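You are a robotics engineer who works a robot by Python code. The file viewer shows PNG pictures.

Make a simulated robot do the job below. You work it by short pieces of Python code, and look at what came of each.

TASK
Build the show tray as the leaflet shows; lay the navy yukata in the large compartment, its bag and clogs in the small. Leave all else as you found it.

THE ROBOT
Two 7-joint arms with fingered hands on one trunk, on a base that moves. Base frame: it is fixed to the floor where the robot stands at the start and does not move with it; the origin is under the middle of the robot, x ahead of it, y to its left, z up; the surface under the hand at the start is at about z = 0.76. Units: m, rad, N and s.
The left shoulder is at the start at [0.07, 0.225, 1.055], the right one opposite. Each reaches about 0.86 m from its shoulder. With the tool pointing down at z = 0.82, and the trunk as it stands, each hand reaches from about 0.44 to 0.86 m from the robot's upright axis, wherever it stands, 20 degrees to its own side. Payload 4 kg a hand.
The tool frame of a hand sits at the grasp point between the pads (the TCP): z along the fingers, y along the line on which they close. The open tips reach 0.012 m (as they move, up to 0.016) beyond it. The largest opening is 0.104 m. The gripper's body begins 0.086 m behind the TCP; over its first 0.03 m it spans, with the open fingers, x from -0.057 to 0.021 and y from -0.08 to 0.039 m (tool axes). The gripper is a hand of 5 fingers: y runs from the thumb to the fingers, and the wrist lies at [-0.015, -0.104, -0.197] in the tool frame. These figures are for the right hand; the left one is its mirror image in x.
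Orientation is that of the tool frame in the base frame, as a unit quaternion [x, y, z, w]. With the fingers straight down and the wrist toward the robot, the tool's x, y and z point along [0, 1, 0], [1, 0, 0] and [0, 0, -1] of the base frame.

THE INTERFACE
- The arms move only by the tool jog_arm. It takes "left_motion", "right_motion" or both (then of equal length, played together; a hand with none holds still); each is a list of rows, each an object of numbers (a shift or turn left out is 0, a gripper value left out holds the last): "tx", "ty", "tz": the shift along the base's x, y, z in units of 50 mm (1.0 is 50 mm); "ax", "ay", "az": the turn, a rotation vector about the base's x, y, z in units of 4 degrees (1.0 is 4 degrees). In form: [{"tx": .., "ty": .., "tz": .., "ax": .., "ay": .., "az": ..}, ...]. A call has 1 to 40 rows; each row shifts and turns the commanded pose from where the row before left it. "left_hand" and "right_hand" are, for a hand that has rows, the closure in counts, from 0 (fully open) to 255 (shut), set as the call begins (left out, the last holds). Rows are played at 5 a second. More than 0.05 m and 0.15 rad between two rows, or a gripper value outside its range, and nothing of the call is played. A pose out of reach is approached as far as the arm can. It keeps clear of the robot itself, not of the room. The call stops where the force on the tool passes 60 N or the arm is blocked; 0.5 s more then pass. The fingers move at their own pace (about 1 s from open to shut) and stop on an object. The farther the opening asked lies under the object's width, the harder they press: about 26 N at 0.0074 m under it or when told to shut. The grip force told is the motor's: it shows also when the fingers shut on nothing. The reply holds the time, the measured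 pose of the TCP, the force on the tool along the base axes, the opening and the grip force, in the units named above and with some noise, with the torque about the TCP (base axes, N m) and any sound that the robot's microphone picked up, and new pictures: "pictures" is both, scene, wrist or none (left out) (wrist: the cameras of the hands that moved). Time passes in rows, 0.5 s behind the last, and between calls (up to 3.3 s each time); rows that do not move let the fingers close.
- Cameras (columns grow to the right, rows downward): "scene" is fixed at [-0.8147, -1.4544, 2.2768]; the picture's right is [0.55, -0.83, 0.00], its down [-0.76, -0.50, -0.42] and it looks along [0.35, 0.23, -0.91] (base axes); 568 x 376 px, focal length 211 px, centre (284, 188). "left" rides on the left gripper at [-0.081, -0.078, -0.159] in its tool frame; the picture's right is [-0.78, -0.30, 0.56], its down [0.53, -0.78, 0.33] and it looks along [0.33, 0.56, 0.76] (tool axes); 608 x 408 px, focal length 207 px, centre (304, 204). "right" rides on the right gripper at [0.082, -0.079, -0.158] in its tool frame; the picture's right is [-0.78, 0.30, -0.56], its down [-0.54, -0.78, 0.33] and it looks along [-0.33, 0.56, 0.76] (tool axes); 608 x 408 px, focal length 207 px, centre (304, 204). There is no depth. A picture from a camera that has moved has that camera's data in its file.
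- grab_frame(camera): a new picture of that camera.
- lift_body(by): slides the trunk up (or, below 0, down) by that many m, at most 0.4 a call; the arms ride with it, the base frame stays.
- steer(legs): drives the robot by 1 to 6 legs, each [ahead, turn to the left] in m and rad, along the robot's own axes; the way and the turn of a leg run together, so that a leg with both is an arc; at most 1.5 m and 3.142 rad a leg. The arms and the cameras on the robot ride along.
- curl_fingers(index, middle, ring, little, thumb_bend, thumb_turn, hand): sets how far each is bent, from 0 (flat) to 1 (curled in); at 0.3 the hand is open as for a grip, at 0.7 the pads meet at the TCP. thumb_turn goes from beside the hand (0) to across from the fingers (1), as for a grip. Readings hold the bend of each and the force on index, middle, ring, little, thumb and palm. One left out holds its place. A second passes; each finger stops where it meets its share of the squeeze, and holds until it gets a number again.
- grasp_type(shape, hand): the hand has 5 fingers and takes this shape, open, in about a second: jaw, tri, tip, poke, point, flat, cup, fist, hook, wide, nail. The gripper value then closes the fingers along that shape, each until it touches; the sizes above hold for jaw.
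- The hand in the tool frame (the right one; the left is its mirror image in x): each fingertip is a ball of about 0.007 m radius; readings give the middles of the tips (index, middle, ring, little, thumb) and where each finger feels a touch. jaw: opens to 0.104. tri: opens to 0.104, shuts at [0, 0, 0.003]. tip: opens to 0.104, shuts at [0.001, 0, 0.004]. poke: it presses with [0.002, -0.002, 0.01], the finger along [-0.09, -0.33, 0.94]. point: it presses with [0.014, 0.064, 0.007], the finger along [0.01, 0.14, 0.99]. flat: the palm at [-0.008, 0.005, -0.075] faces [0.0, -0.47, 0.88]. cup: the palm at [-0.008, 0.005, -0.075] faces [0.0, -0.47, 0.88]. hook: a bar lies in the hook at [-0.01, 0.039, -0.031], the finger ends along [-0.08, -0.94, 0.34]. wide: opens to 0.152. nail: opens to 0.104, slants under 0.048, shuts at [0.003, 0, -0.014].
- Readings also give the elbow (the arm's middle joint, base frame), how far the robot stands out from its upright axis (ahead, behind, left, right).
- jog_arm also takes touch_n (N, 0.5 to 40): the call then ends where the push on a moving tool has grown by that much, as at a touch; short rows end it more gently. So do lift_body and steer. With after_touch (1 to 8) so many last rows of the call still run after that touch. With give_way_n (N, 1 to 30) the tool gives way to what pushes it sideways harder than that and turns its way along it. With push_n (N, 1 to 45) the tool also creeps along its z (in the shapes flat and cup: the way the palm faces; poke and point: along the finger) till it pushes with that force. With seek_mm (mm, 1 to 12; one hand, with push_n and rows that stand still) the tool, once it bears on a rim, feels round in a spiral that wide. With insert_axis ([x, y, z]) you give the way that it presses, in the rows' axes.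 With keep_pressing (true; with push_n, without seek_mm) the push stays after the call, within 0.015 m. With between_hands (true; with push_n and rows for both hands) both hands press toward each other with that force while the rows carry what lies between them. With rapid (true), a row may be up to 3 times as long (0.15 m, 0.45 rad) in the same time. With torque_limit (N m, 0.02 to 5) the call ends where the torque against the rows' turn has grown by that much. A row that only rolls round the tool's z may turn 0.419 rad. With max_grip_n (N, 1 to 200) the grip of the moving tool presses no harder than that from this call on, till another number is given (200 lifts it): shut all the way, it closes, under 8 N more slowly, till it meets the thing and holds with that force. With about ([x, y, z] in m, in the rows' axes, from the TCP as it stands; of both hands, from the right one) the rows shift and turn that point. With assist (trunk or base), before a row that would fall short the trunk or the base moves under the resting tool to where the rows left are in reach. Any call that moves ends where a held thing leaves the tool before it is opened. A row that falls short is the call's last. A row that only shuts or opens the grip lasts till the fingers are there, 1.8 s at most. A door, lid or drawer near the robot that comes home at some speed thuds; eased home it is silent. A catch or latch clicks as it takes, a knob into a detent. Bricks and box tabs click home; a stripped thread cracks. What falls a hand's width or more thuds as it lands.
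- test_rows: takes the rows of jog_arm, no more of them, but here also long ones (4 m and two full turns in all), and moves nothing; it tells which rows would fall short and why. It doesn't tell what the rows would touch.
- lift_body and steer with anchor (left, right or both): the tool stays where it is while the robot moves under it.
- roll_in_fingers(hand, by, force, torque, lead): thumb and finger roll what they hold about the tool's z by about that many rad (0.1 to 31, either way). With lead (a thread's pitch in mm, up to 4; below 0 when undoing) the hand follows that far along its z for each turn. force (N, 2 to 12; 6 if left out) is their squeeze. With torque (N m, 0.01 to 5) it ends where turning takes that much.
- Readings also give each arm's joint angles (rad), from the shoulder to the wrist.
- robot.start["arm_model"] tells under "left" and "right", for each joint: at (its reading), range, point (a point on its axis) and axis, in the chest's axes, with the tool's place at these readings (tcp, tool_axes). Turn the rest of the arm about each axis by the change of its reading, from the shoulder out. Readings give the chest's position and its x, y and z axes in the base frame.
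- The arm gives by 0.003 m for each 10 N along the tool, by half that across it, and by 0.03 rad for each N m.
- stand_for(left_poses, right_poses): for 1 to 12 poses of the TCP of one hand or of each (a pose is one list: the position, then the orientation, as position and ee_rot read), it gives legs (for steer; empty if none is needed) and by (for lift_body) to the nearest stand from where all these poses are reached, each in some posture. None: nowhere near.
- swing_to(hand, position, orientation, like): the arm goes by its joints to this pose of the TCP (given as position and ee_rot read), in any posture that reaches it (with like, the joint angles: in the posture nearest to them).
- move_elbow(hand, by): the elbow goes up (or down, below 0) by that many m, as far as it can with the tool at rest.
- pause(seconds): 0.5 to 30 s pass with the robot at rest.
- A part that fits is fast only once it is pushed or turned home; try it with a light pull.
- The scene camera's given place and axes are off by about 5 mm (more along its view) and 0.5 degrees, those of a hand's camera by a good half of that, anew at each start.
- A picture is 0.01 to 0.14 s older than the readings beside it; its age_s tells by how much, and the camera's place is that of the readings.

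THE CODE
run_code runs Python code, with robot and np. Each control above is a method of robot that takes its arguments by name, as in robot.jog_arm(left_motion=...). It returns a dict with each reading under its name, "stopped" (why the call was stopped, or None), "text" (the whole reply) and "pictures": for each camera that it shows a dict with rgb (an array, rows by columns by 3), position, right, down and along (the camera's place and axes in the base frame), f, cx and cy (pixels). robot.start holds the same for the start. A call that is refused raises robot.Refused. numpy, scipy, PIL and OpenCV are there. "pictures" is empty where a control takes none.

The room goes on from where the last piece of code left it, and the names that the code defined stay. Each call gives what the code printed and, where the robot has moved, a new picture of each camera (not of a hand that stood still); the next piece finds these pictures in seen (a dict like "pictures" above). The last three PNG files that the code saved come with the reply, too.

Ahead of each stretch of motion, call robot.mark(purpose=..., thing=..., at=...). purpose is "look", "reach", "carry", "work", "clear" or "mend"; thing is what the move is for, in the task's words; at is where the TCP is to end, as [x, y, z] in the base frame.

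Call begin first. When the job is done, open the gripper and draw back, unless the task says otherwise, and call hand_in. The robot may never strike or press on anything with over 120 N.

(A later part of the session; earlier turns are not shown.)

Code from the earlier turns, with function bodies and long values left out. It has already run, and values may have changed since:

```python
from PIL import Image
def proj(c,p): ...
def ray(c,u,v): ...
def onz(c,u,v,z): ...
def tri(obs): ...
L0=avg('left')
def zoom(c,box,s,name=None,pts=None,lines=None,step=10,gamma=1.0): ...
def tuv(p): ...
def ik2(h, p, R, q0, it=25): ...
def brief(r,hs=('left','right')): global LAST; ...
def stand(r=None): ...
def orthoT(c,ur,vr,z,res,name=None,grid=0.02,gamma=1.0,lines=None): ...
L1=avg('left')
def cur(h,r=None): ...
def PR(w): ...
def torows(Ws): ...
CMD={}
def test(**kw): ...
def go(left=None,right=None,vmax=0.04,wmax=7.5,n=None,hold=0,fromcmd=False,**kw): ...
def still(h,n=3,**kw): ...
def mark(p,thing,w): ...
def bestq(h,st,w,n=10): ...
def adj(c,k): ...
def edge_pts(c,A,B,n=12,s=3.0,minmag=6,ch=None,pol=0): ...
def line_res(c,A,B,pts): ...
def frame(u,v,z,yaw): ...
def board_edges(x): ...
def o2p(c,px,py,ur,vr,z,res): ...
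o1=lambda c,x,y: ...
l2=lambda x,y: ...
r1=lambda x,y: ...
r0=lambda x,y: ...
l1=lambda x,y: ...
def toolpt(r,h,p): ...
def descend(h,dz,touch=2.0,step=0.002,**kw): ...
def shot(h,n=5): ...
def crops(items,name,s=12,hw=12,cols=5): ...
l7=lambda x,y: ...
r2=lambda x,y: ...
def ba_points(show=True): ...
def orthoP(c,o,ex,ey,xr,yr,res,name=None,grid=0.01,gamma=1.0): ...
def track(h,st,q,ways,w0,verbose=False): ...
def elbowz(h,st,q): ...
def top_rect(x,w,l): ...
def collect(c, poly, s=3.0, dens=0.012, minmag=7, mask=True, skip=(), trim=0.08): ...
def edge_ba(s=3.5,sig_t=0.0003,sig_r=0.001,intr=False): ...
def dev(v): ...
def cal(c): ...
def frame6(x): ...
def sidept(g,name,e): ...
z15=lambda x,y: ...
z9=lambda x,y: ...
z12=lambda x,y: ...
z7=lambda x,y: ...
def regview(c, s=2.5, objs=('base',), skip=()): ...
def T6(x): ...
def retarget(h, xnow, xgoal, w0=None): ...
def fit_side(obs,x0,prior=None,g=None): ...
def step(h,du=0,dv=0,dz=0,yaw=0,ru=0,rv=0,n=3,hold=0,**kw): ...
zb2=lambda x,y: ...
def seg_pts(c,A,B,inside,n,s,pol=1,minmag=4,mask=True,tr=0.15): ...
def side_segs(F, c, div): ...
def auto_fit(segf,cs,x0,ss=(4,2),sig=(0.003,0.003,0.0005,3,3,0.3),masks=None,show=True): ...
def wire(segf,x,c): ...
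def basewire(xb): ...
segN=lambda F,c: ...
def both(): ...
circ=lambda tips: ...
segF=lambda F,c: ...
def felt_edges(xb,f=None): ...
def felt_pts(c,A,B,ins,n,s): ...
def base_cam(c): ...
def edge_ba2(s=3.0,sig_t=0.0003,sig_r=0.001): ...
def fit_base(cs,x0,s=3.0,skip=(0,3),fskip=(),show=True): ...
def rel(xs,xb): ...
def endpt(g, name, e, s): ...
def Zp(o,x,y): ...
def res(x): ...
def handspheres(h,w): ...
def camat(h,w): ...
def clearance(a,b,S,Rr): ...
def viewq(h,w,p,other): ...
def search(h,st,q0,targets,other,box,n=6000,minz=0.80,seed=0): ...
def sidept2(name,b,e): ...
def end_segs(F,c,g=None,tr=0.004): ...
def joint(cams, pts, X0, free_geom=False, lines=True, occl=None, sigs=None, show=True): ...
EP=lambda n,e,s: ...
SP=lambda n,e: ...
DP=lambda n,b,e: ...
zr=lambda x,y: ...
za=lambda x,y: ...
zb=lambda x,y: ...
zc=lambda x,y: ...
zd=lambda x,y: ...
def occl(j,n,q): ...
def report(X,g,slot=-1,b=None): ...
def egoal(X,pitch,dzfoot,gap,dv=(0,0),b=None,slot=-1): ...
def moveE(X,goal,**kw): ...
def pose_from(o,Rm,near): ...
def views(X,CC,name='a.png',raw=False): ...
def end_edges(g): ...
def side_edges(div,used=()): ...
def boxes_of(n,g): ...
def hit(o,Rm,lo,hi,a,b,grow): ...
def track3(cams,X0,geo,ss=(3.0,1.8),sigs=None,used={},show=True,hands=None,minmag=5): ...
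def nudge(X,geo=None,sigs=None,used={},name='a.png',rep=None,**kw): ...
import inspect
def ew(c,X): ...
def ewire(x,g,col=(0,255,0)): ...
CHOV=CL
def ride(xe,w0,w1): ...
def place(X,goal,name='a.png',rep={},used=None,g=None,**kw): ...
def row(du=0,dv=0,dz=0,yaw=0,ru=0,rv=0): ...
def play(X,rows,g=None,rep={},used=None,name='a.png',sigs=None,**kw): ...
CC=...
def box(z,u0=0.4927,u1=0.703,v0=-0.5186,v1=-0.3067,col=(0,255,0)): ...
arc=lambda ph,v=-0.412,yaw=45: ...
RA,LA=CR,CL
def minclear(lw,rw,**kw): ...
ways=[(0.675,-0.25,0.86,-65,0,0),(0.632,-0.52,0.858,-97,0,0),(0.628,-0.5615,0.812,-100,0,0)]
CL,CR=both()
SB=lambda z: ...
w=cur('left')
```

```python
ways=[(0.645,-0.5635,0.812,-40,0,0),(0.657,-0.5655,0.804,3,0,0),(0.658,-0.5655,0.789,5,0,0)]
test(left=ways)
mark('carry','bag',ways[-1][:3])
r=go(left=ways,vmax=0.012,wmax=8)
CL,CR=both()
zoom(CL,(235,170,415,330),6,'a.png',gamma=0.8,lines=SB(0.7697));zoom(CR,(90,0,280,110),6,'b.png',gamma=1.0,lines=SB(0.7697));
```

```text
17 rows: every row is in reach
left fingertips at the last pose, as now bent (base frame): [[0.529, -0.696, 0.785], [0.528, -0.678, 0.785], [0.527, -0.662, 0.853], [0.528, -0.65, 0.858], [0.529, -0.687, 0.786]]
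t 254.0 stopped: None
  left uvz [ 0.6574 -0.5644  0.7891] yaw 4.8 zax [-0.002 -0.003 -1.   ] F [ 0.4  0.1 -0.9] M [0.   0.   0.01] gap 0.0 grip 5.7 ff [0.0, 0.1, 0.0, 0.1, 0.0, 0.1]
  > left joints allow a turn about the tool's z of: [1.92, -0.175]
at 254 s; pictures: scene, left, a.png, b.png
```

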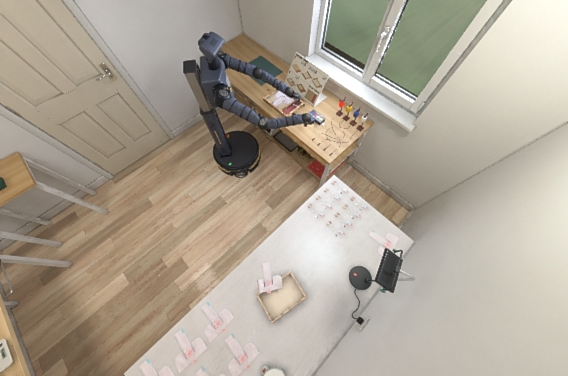

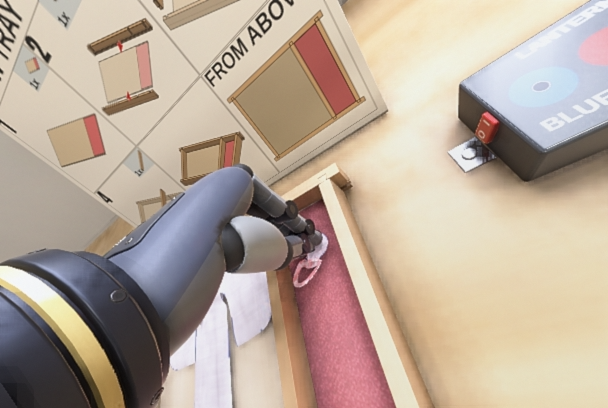

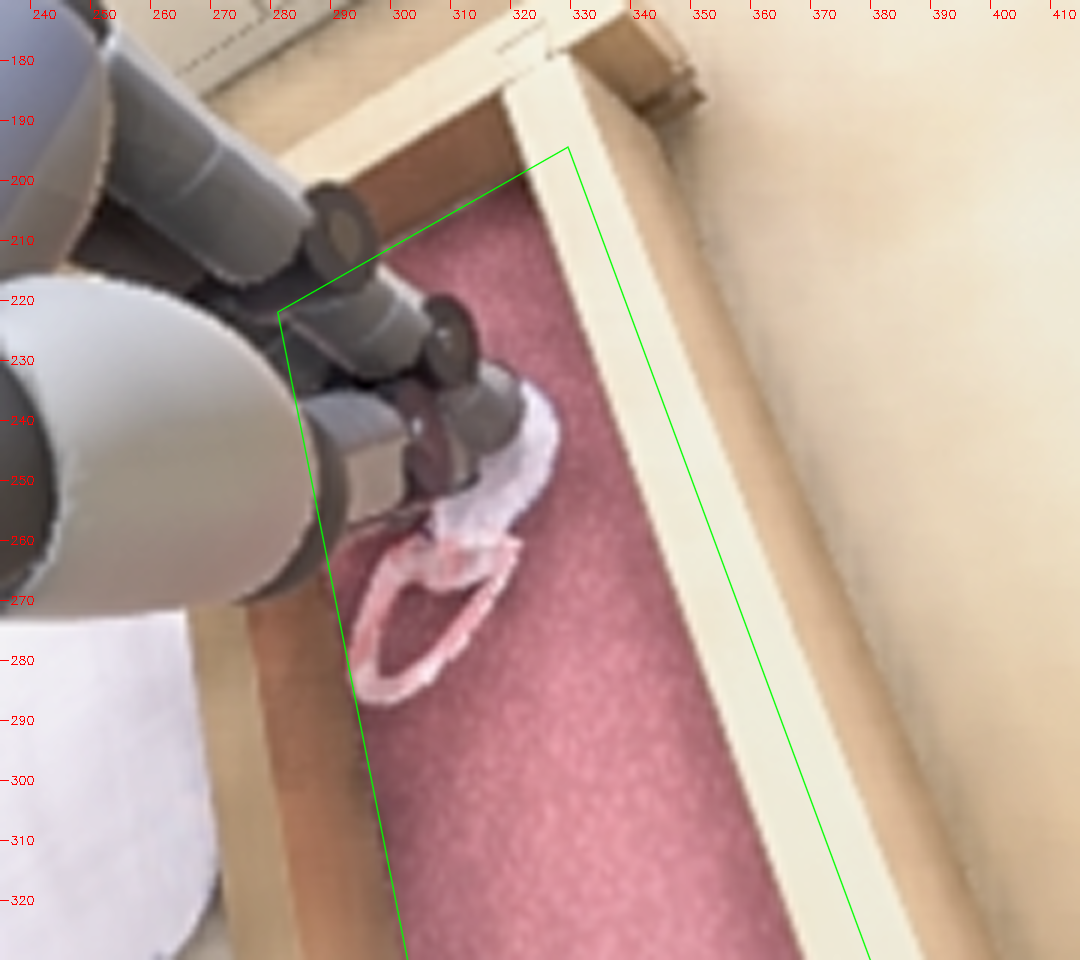

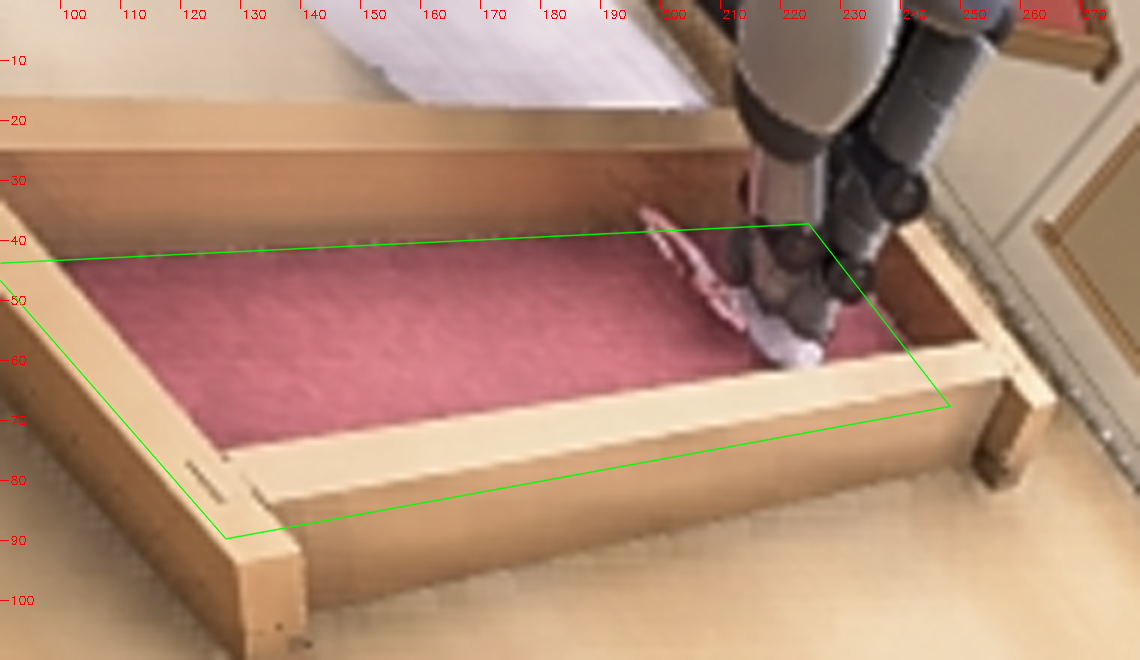

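```python
mark('clear','bag',(0.65,-0.56,0.84))
r=step('left',dz=-0.002,dv=-0.001,n=1,hold=2,left_hand=205,max_grip_n=200)
r=go(left=[(0.657,-0.565,0.805,5,0,0),(0.648,-0.555,0.84,0,0,0)],vmax=0.018)
CL,CR=both()
zoom(CL,(235,170,415,350),6,'a.png',gamma=0.8,lines=SB(0.7697));zoom(CR,(90,0,280,110),6,'b.png',gamma=1.0,lines=SB(0.7697));
```

```text
t 255.0 stopped: None
  left uvz [ 0.6573 -0.566   0.7865] yaw 4.8 zax [-0.002 -0.003 -1.   ] F [-0.7  0.5 -0.3] M [0.02 0.   0.  ] gap 0.0177 grip 0.0 ff [0.1, 0.0, 0.1, 0.0, 0.0, 0.0]
  > left joints allow a turn about the tool's z of: [1.92, -0.175]
  mean F [0.04 0.12 0.16]
t 256.5 stopped: None
  left uvz [ 0.6508 -0.5557  0.8404] yaw 0.4 zax [ 0.003 -0.003 -1.   ] F [ 0.5  0.8 -0.2] M [0.01 0.03 0.  ] gap 0.0184 grip 0.1 ff [0.0, 0.0, 0.0, 0.0, 0.0, 0.1]
  > left joints allow a turn about the tool's z of: [2.094, -0.524]
at 257 s; pictures: scene, left, a.png, b.png
```

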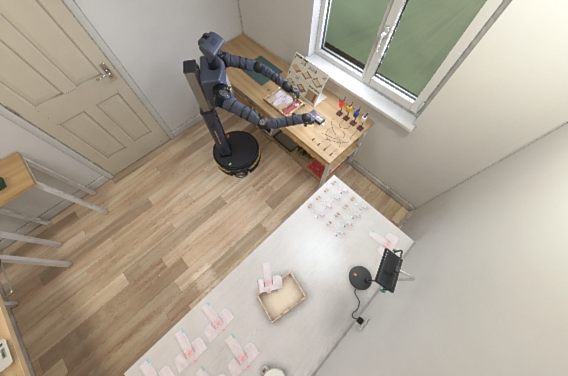

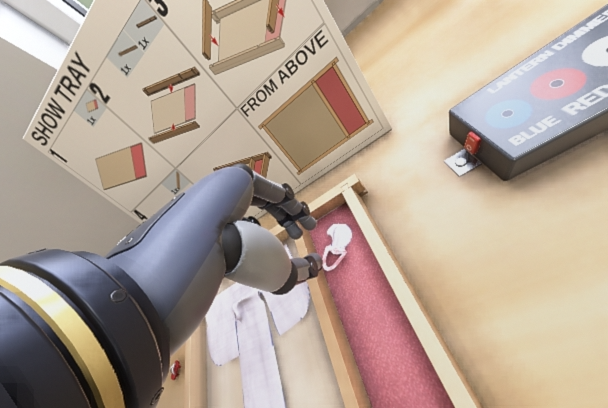

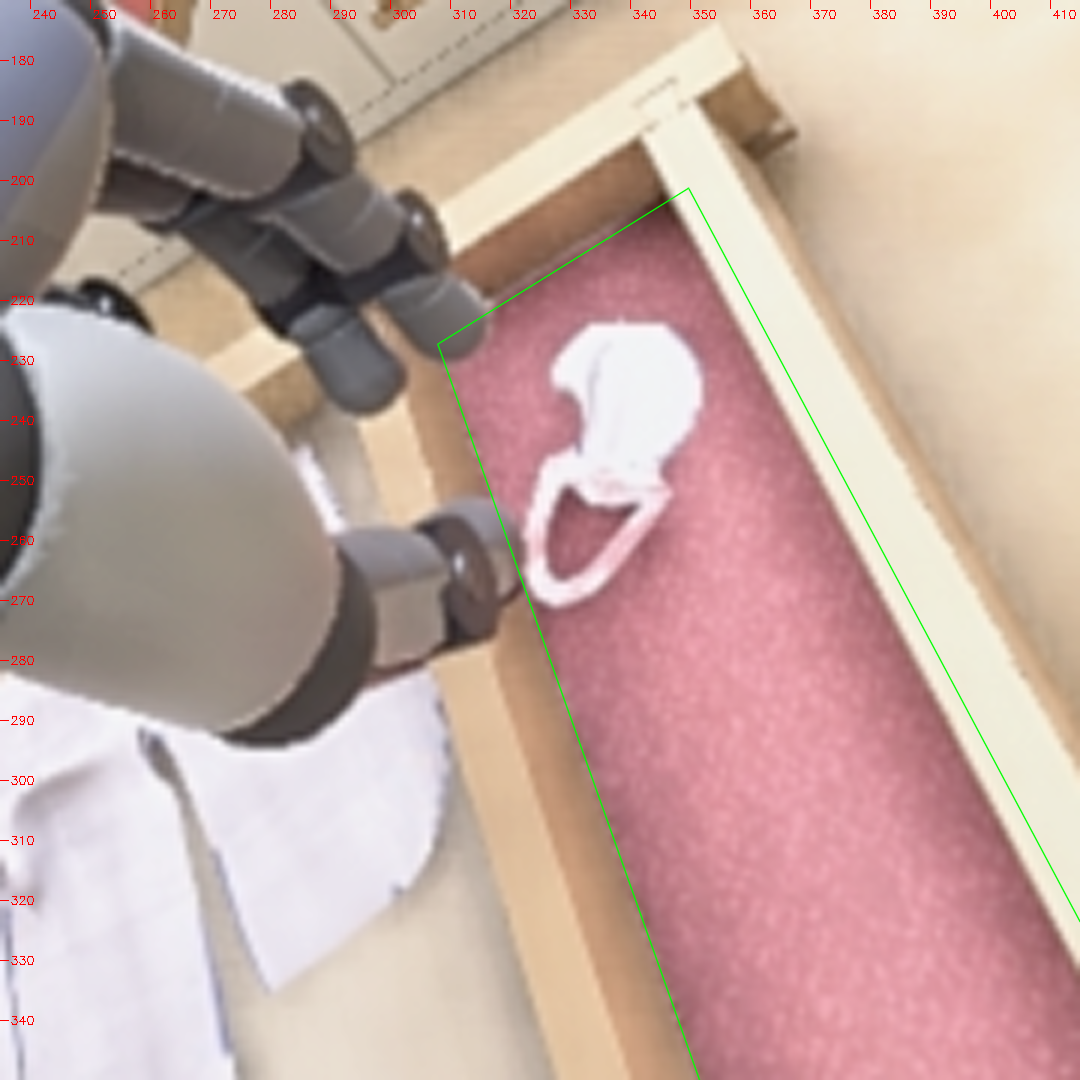

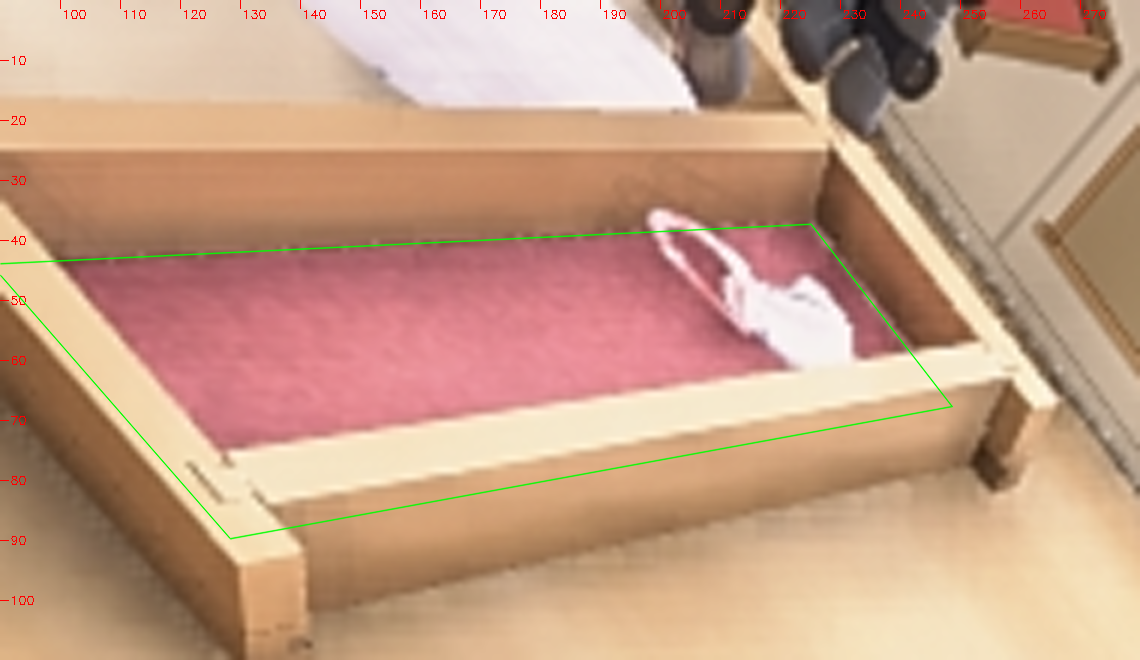

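```python
p,e=tri([(CL,327,270),(CR,198.5,35.5)]);print('handle tip',tuv(p).round(4),e)
p,e=tri([(CL,346,251.5),(CR,215,56)]);print('neck corner',tuv(p).round(4),e)
im=np.hstack([orthoT(c,(0.72,1.08),(-0.40,-0.06),0.7605,0.0005,grid=0.02) for c in (RA,CHOV)]);Image.fromarray(im).save('a.png')
Image.fromarray(np.vstack([np.hstack([CHOV['rgb'],RA['rgb']]),np.hstack([L1['rgb'],L0['rgb']])]).astype(np.uint8)).save('b.png')
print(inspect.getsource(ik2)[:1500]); print(stand())
```

```text
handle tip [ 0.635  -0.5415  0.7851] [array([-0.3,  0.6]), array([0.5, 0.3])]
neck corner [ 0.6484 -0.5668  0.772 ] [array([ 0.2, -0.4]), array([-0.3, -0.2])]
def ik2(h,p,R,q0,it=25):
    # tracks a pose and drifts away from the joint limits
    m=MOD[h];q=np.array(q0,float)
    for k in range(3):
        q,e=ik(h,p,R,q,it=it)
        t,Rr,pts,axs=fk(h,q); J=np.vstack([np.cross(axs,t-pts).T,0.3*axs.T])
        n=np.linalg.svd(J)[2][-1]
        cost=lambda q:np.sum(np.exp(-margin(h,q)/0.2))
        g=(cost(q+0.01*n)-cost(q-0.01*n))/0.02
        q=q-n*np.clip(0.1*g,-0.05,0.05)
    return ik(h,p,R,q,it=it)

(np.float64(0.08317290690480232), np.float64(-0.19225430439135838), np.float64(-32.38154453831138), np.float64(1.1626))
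at 257 s; pictures: a.png, b.png
```

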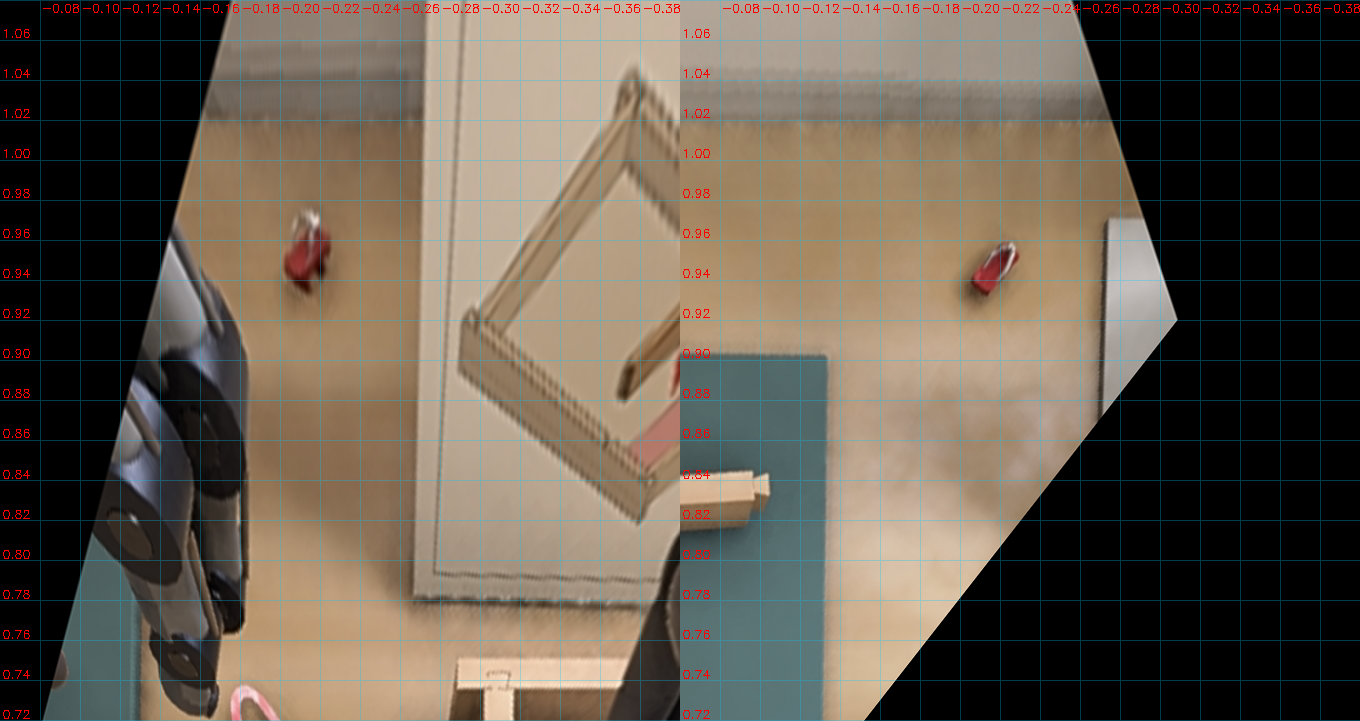

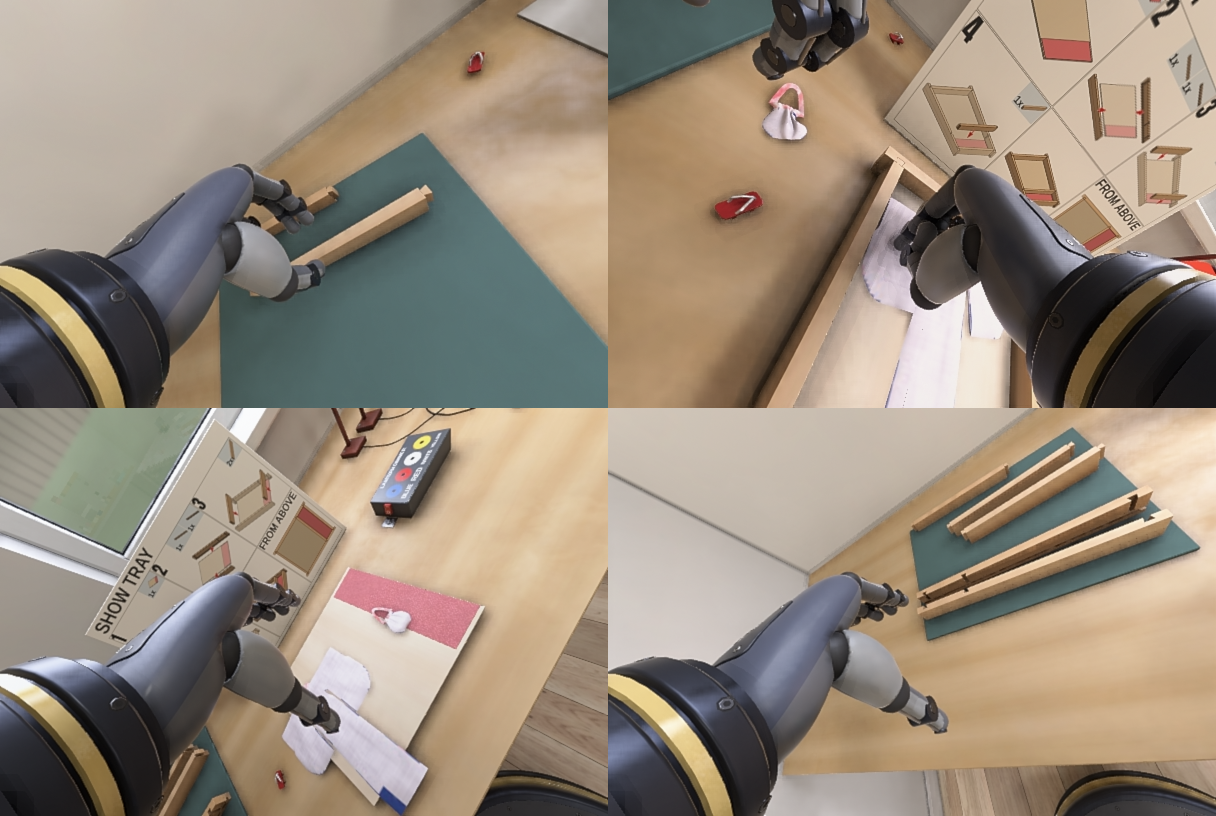

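```python
mark('reach','first clog',(0.61,-0.2205,0.765))
r=robot.grasp_type(shape='nail',hand='left');brief(r,['left']);print(LAST['left_fingertips'])
ways=[(0.625,-0.36,0.855,-15,0,0),(0.611,-0.228,0.825,-27,0,0),(0.61,-0.2205,0.795,-28,0,0)]
test(left=ways+[(0.61,-0.2205,0.755,-28,0,0)])
r=go(left=ways,vmax=0.04,left_hand=168);print(LAST['left_fingertips'],LAST['left_bend'])
CL=cal(shot('left',4));w=cur('left');p,R_=PR(w);tips=[p+R_@np.array(t) for t in LAST['left_fingertips']];print(np.round([tuv(t) for t in tips],4))
zoom(CL,(240,170,380,310),7,'a.png',gamma=0.8,pts=[tips[0],tips[4]]);orthoT(CL,(0.57,0.65),(-0.26,-0.18),0.767,0.0001,'b.png',grid=0.01);
```

```text
t 257.4 stopped: None
  left uvz [ 0.6506 -0.5558  0.8402] yaw 0.4 zax [ 0.003 -0.003 -1.   ] F [ 0.3 -0.4  0.3] M [0.   0.   0.03] gap 0.0991 grip 0.1 ff [0.0, 0.0, 0.0, 0.0, 0.0, 0.0]
[[-0.0011, 0.0581, 0.0031], [0.0104, -0.0041, -0.0449], [0.0253, -0.0073, -0.0553], [0.0368, -0.0076, -0.0616], [-0.0014, -0.0573, 0.0021]]
13 rows: every row is in reach
left fingertips at the last pose, as now bent (base frame): [[0.594, -0.377, 0.752], [0.554, -0.329, 0.8], [0.561, -0.316, 0.81], [0.568, -0.307, 0.817], [0.506, -0.303, 0.753]]
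t 260.3 stopped: None
  left uvz [ 0.6091 -0.2179  0.7938] yaw -28.2 zax [ 0.003  0.002 -1.   ] F [ 0.1  0.3 -0.1] M [-0.    0.05  0.03] gap 0.0346 grip 0.0 ff [0.1, 0.1, 0.0, 0.0, 0.0, 0.1]
  > left joints allow a turn about the tool's z of: [0.698, -1.745]
[[-0.0029, 0.0235, -0.0136], [0.0086, -0.0041, -0.0474], [0.0253, -0.0073, -0.0553], [0.0372, -0.0078, -0.0614], [-0.0015, -0.026, -0.0154]] [0.68, 0.93, 0.95, 0.96, 0.47, 1.0]
[[ 0.6284 -0.2316  0.8074]
 [ 0.6094 -0.2085  0.8412]
 [ 0.6145 -0.1923  0.8492]
 [ 0.6197 -0.1816  0.8553]
 [ 0.5855 -0.207   0.8092]]
at 260 s; pictures: scene, left, a.png, b.png
```

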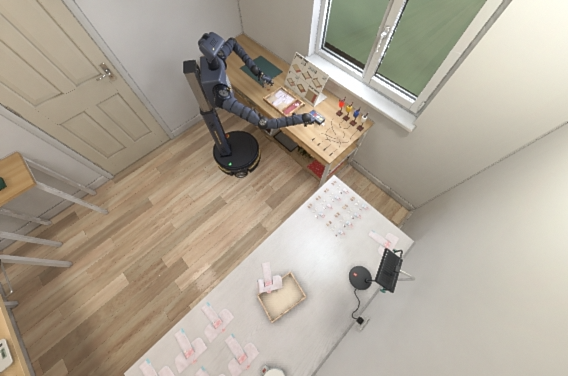

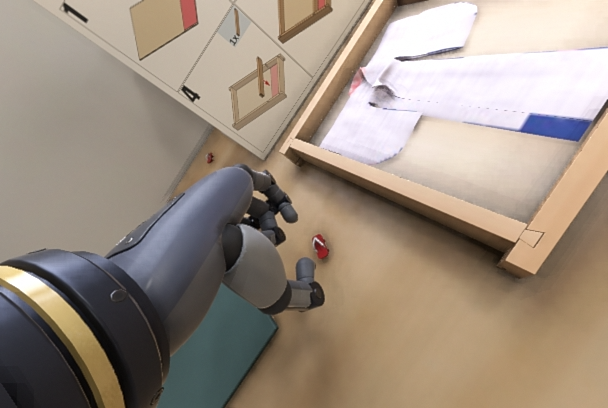

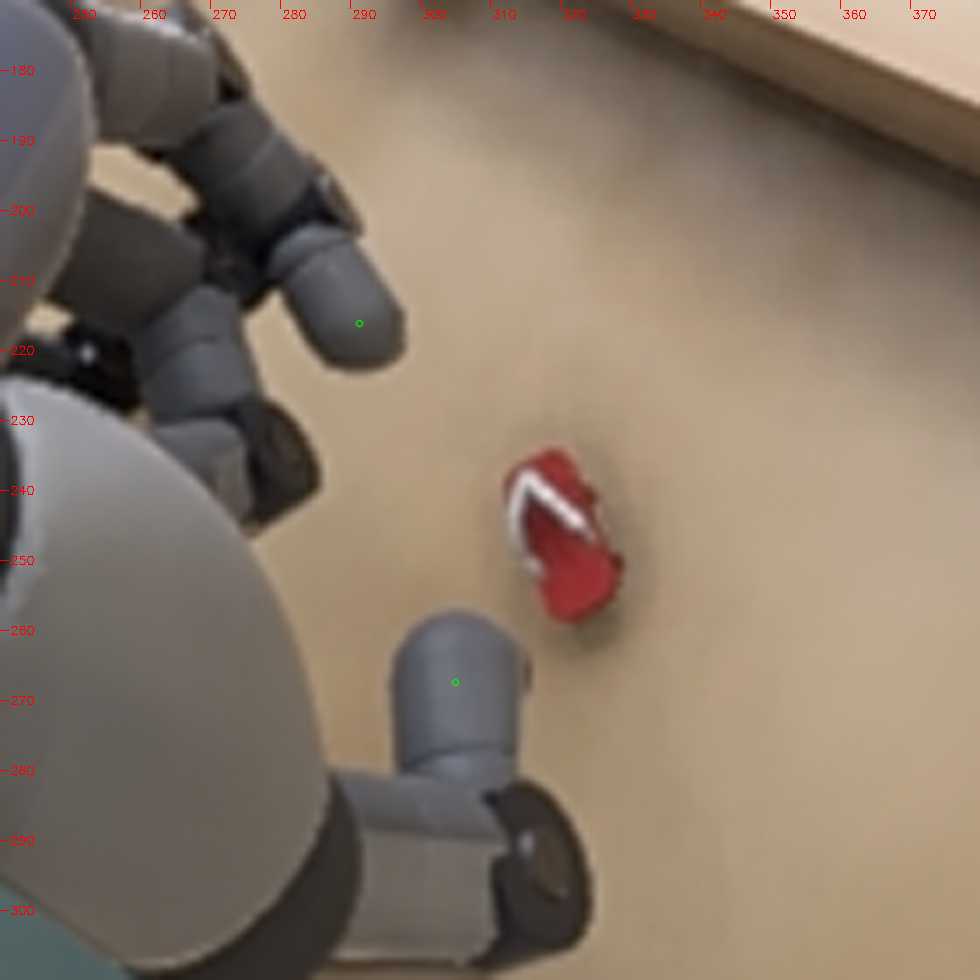

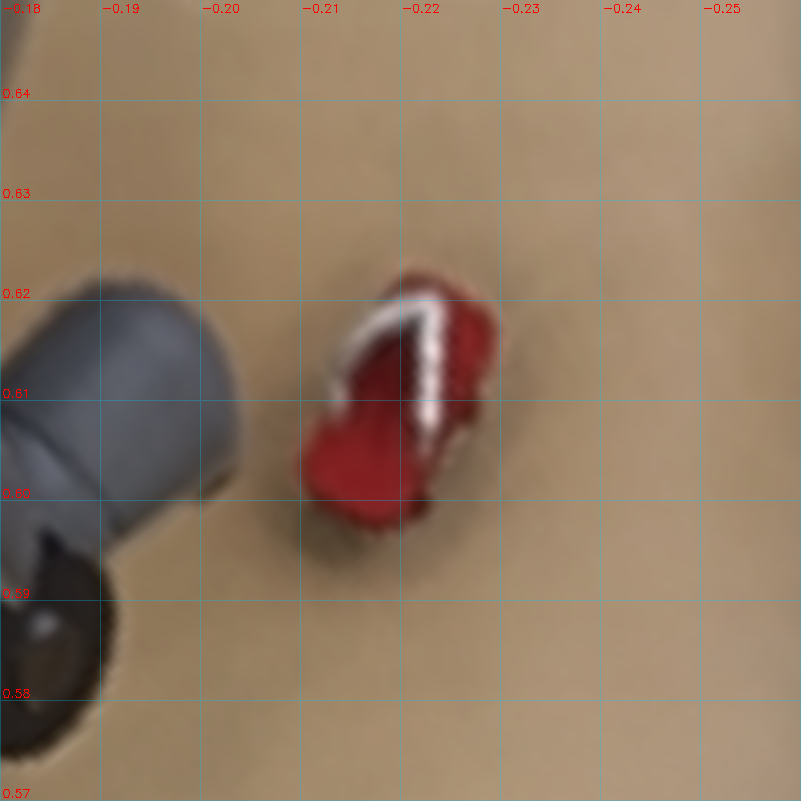

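```python
rows=[row(du=0.0012,dv=-0.0003,dz=-0.008,yaw=0.7),row(du=0.0013,dv=-0.0003,dz=-0.013,yaw=0.8),row(dz=-0.011)]
r=robot.jog_arm(left_motion=rows);brief(r,['left'])
r=descend('left',0.014,touch=2.5,step=0.002);print(LAST['left_fingertips'])
CL=cal(shot('left',4));w=cur('left');p,R_=PR(w);tips=[p+R_@np.array(t) for t in LAST['left_fingertips']];print(np.round([tuv(t) for t in tips],4))
zoom(CL,(250,190,350,300),9,'a.png',gamma=0.8,pts=[tips[0],tips[4]]);orthoT(CL,(0.57,0.65),(-0.26,-0.18),0.767,0.0001,'b.png',grid=0.01);
```

```text
t 261.2 stopped: None
  left uvz [ 0.611  -0.2206  0.7632] yaw -26.8 zax [ 0.003 -0.    -1.   ] F [-0.8  0.5  0.6] M [0.05 0.02 0.03] gap 0.0346 grip 0.0 ff [0.1, 0.0, 0.1, 0.1, 0.1, 0.1]
  > left joints allow a turn about the tool's z of: [0.698, -1.92]
t 263.2 stopped: stopped in row 7 (left hand): the force on the tool changed by as much as was asked; the commanded pose now lies on the row's line, as far along as the tool got
  left uvz [ 0.6109 -0.2199  0.7539] yaw -26.8 zax [ 0.006 -0.001 -1.   ] F [-0.1 -0.3  0.9] M [-0.   -0.04  0.  ] gap 0.0359 grip 0.0 ff [0.6, 0.0, 0.0, 0.0, 0.0, 0.1]
  > left_touch: [[-0.0054, 0.0208, -0.0072], -, -, -, -]
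  > left joints allow a turn about the tool's z of: [0.698, -1.92]
  > stopped in row 7 (left hand): the force on the tool changed by as much as was asked; the commanded pose now lies on the row's line, as far along as the tool got
[[-0.0025, 0.0253, -0.0138], [0.0086, -0.0041, -0.0474], [0.0253, -0.0073, -0.0553], [0.0372, -0.0078, -0.0614], [-0.0015, -0.026, -0.0154]]
[[ 0.6323 -0.2335  0.7678]
 [ 0.6108 -0.2104  0.8013]
 [ 0.6154 -0.194   0.8092]
 [ 0.6203 -0.1832  0.8153]
 [ 0.5869 -0.2095  0.7692]]
at 263 s; pictures: scene, left, a.png, b.png
```

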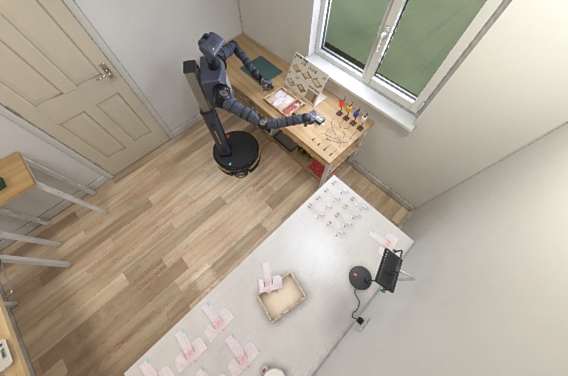

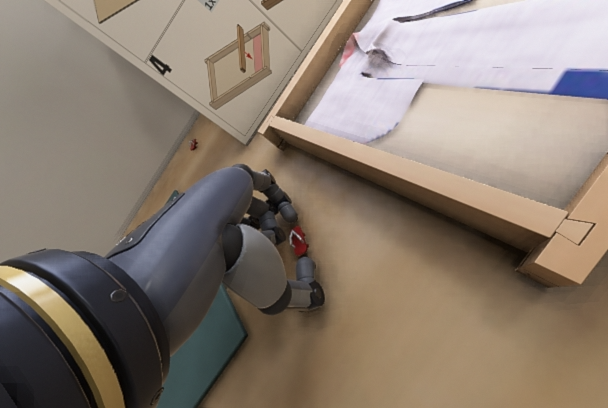

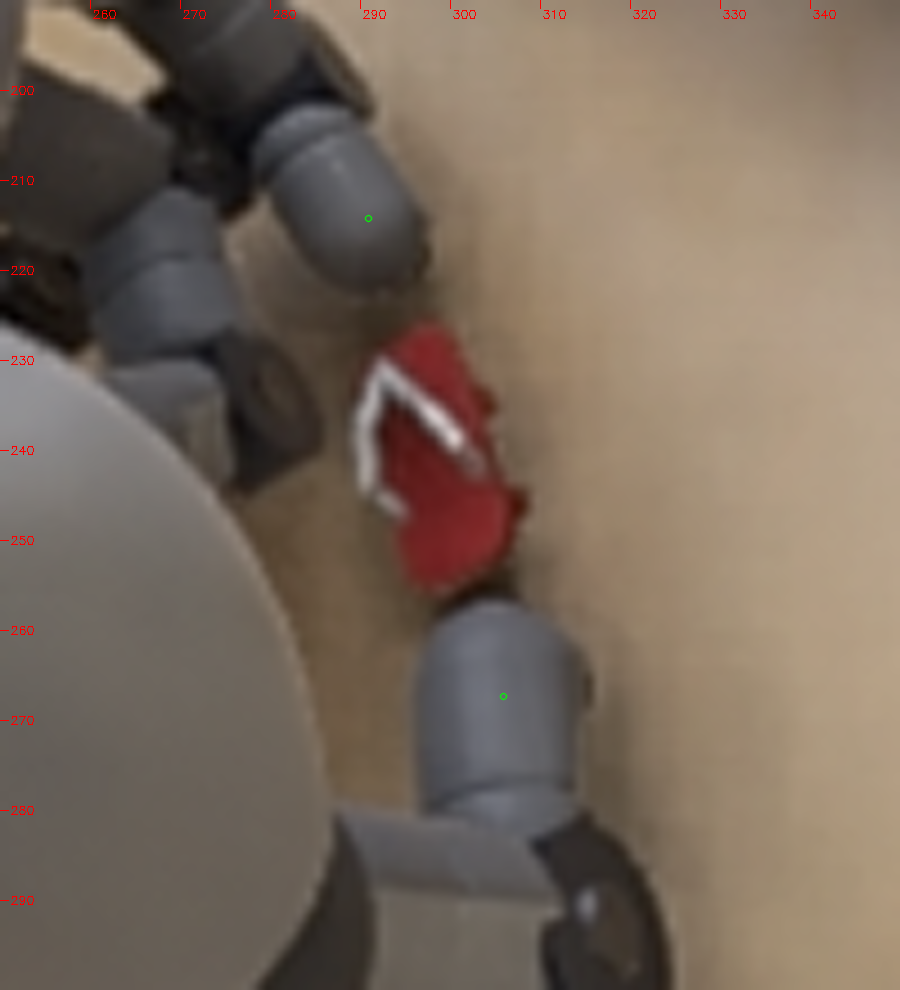

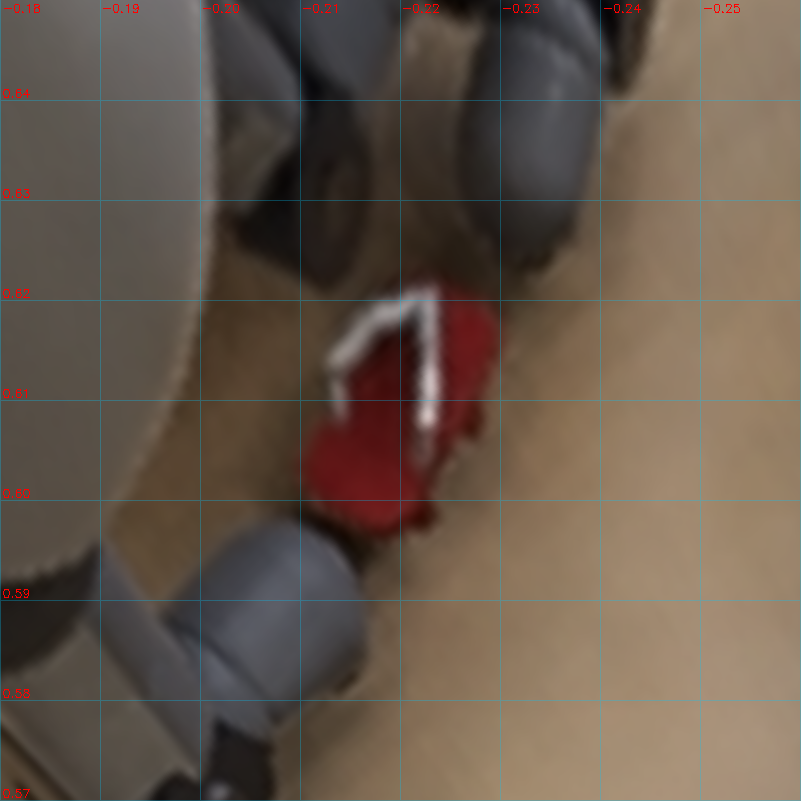

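```python
r=step('left',du=0.0004,dv=0.0008,n=1,hold=5,left_hand=255,max_grip_n=5,push_n=3);print(LAST['left_fingertips'])
CL=cal(shot('left',3));a=zoom(CL,(260,200,340,290),8,gamma=0.8)
Image.fromarray(a).save('a.png')
```

```text
t 265.7 stopped: None
  left uvz [ 0.6114 -0.2185  0.7521] yaw -26.8 zax [ 0.004 -0.002 -1.   ] F [-0.7  1.2  2.7] M [-0.03 -0.01  0.02] gap 0.0204 grip 5.1 ff [6.3, 0.0, 0.1, 0.1, 7.2, 0.1]
  > left_touch: [[-0.003, 0.0125, -0.0129], -, -, -, [-0.0032, -0.0126, -0.014]]
  > left joints allow a turn about the tool's z of: [0.698, -1.92]
  mean F [-0.56  0.84  2.82]
[[-0.0032, 0.0162, -0.014], [0.0085, -0.0033, -0.057], [0.0249, -0.0061, -0.0641], [0.0368, -0.007, -0.0689], [-0.0027, -0.0179, -0.0152]]
at 266 s; pictures: scene, left, a.png
```

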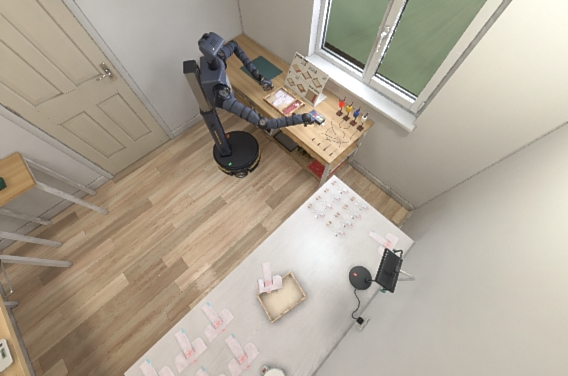

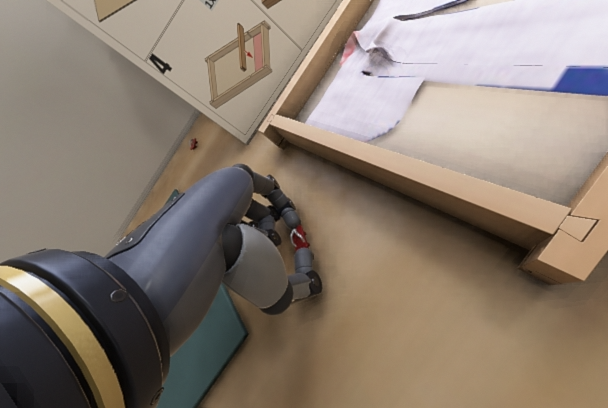

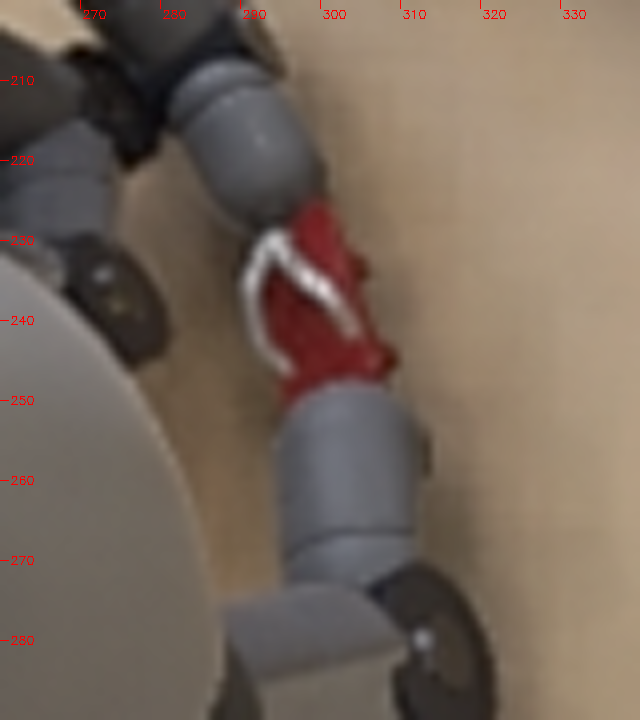

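```python
w=cur('left');p,R_=PR(w)
def onx(c,q,x,p,R_):
    o=R_.T@(c['position']-p);d=R_.T@ray(c,*q);return o+d*(x-o[0])/d[0]
for nm,q,x in (('middle PIP disc',(272.5,213),0.001),('middle DIP disc',(275,237),0.001),('thumb IP disc',(315,282),-0.011),('index DIP',(287,205),-0.011)):
    print(nm,onx(CL,q,x,p,R_).round(4))
zoom(CL,(225,160,335,320),7,'a.png',gamma=0.6)
# the left hand as the right camera saw it over the divider (tri shape, ring and little curled)
c=CC[1];zoom(c,(170,0,370,110),6,'b.png',gamma=0.6);print(tuv(c['position']))
```

```text
middle PIP disc [ 0.001   0.0213 -0.0369]
middle DIP disc [ 0.001  -0.0032 -0.0419]
thumb IP disc [-0.011  -0.0417 -0.0264]
index DIP [-0.011   0.0243 -0.0307]
[ 0.4275 -0.5406  0.9268]
at 266 s; pictures: a.png, b.png
```

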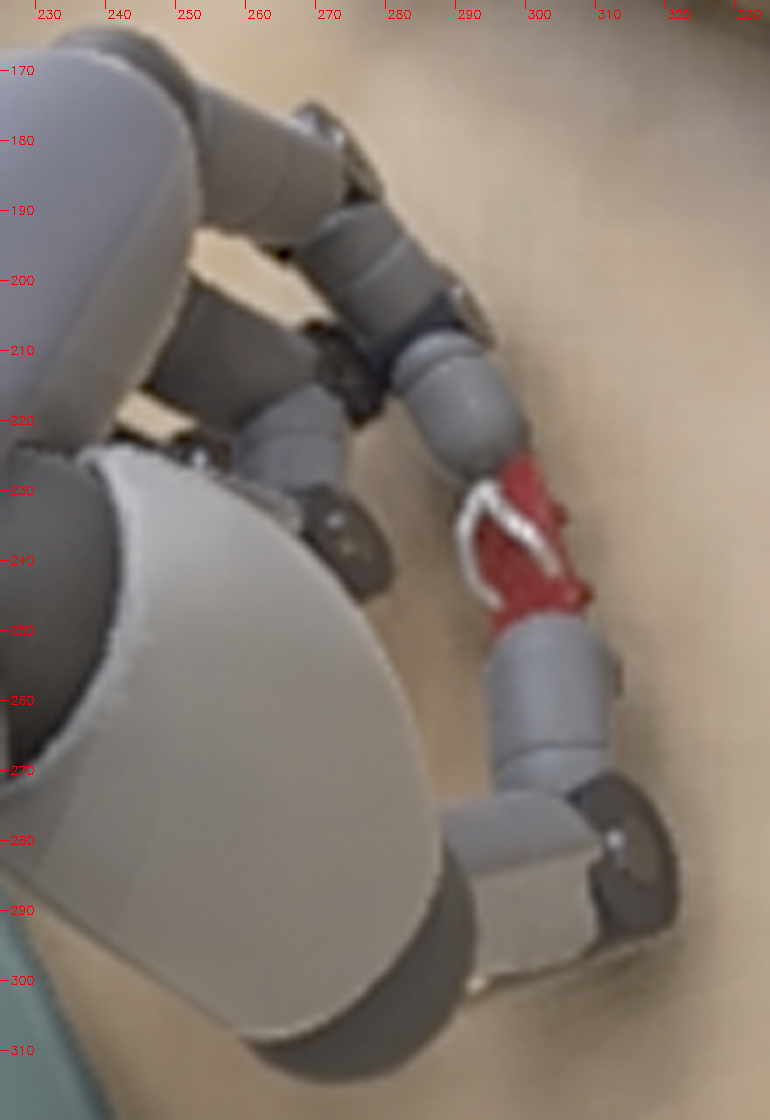

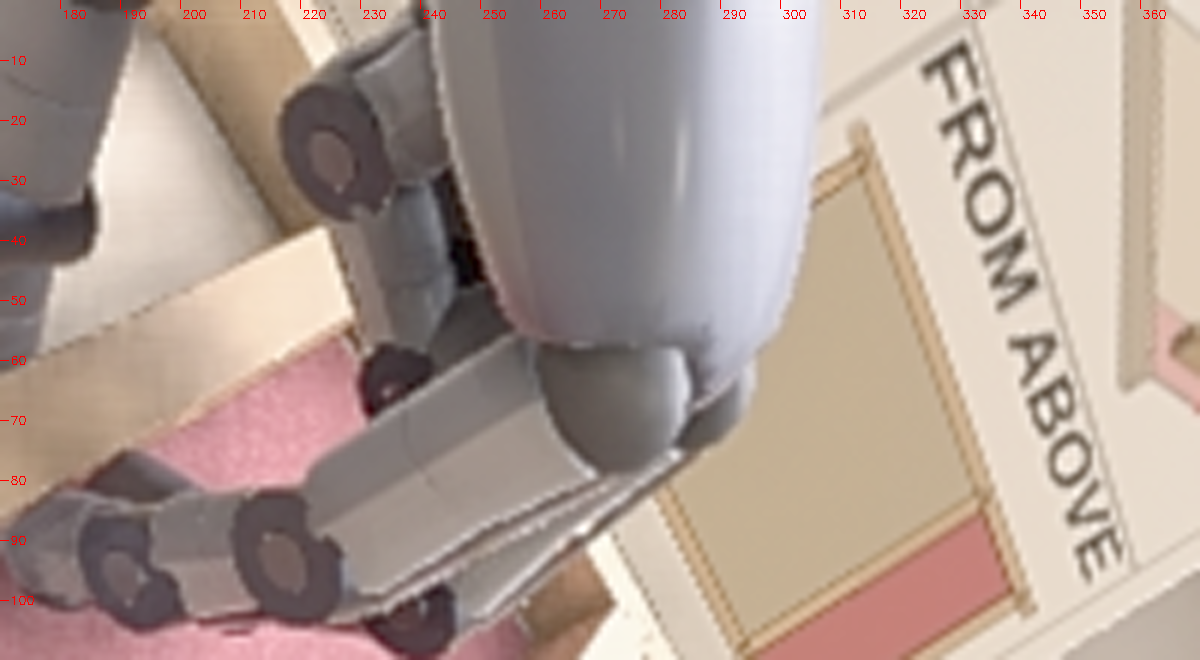

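```python
mark('carry','first clog',(0.562,-0.571,0.762))
r=robot.jog_arm(left_motion=[row(dz=0.008)]*4);brief(r,['left']);CMD.pop('left',None)
CL=cal(shot('left',3));Image.fromarray(zoom(CL,(260,200,340,290),8,gamma=0.8)).save('a.png')
ways=[(0.605,-0.24,0.825,-25,0,0),(0.568,-0.52,0.828,-3,0,0),(0.562,-0.571,0.80,0,0,0),(0.562,-0.571,0.775,0,0,0)]
test(left=ways+[(0.562,-0.571,0.76,0,0,0)])
```

```text
t 267.0 stopped: None
  left uvz [ 0.6124 -0.2189  0.7837] yaw -26.8 zax [ 0.004 -0.002 -1.   ] F [ 0.6 -0.5  0.2] M [-0.04 -0.03  0.05] gap 0.0194 grip 5.0 ff [4.2, 0.1, 0.1, 0.0, 7.5, 0.0]
  > left_touch: [[-0.003, 0.0108, -0.0142], -, -, -, [-0.0035, -0.014, -0.0086]]
  > left joints allow a turn about the tool's z of: [0.698, -1.745]
14 rows: every row is in reach
left fingertips at the last pose, as now bent (base frame): [[0.448, -0.68, 0.773], [0.432, -0.665, 0.816], [0.432, -0.648, 0.823], [0.435, -0.637, 0.828], [0.415, -0.673, 0.774]]
at 267 s; pictures: scene, left, a.png
```

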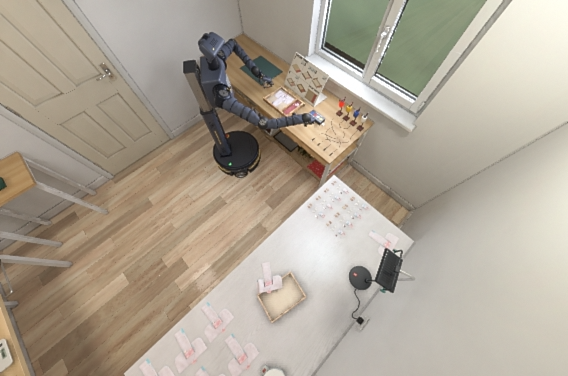

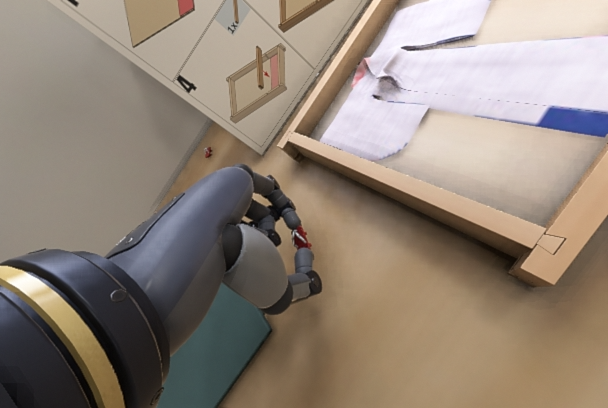

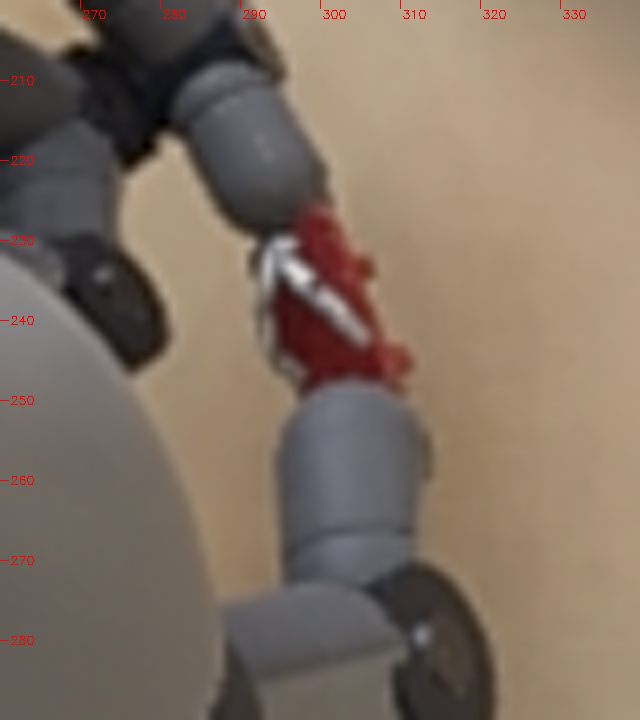

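```python
ways=[(0.607,-0.235,0.815,-25,0,0),(0.568,-0.52,0.818,-3,0,0),(0.562,-0.571,0.797,0,0,0),(0.562,-0.571,0.774,0,0,0)]
r=go(left=ways,vmax=0.032)
CL,CR=both();zoom(CL,(240,180,380,320),6,'a.png',gamma=0.8);zoom(CR,(90,0,280,110),6,'b.png',gamma=0.9);
```

```text
t 270.6 stopped: None
  left uvz [ 0.5612 -0.5721  0.7734] yaw -0.1 zax [-0.002  0.001 -1.   ] F [ 1.1 -0.1 -0.2] M [ 0.01 -0.01  0.  ] gap 0.0182 grip 5.3 ff [3.8, 0.0, 0.0, 0.0, 4.2, 0.0]
  > left_touch: [[-0.0017, 0.0111, -0.0136], -, -, -, [-0.0004, -0.0135, -0.0077]]
  > left joints allow a turn about the tool's z of: [2.269, -0.349]
at 271 s; pictures: scene, left, a.png, b.png
```

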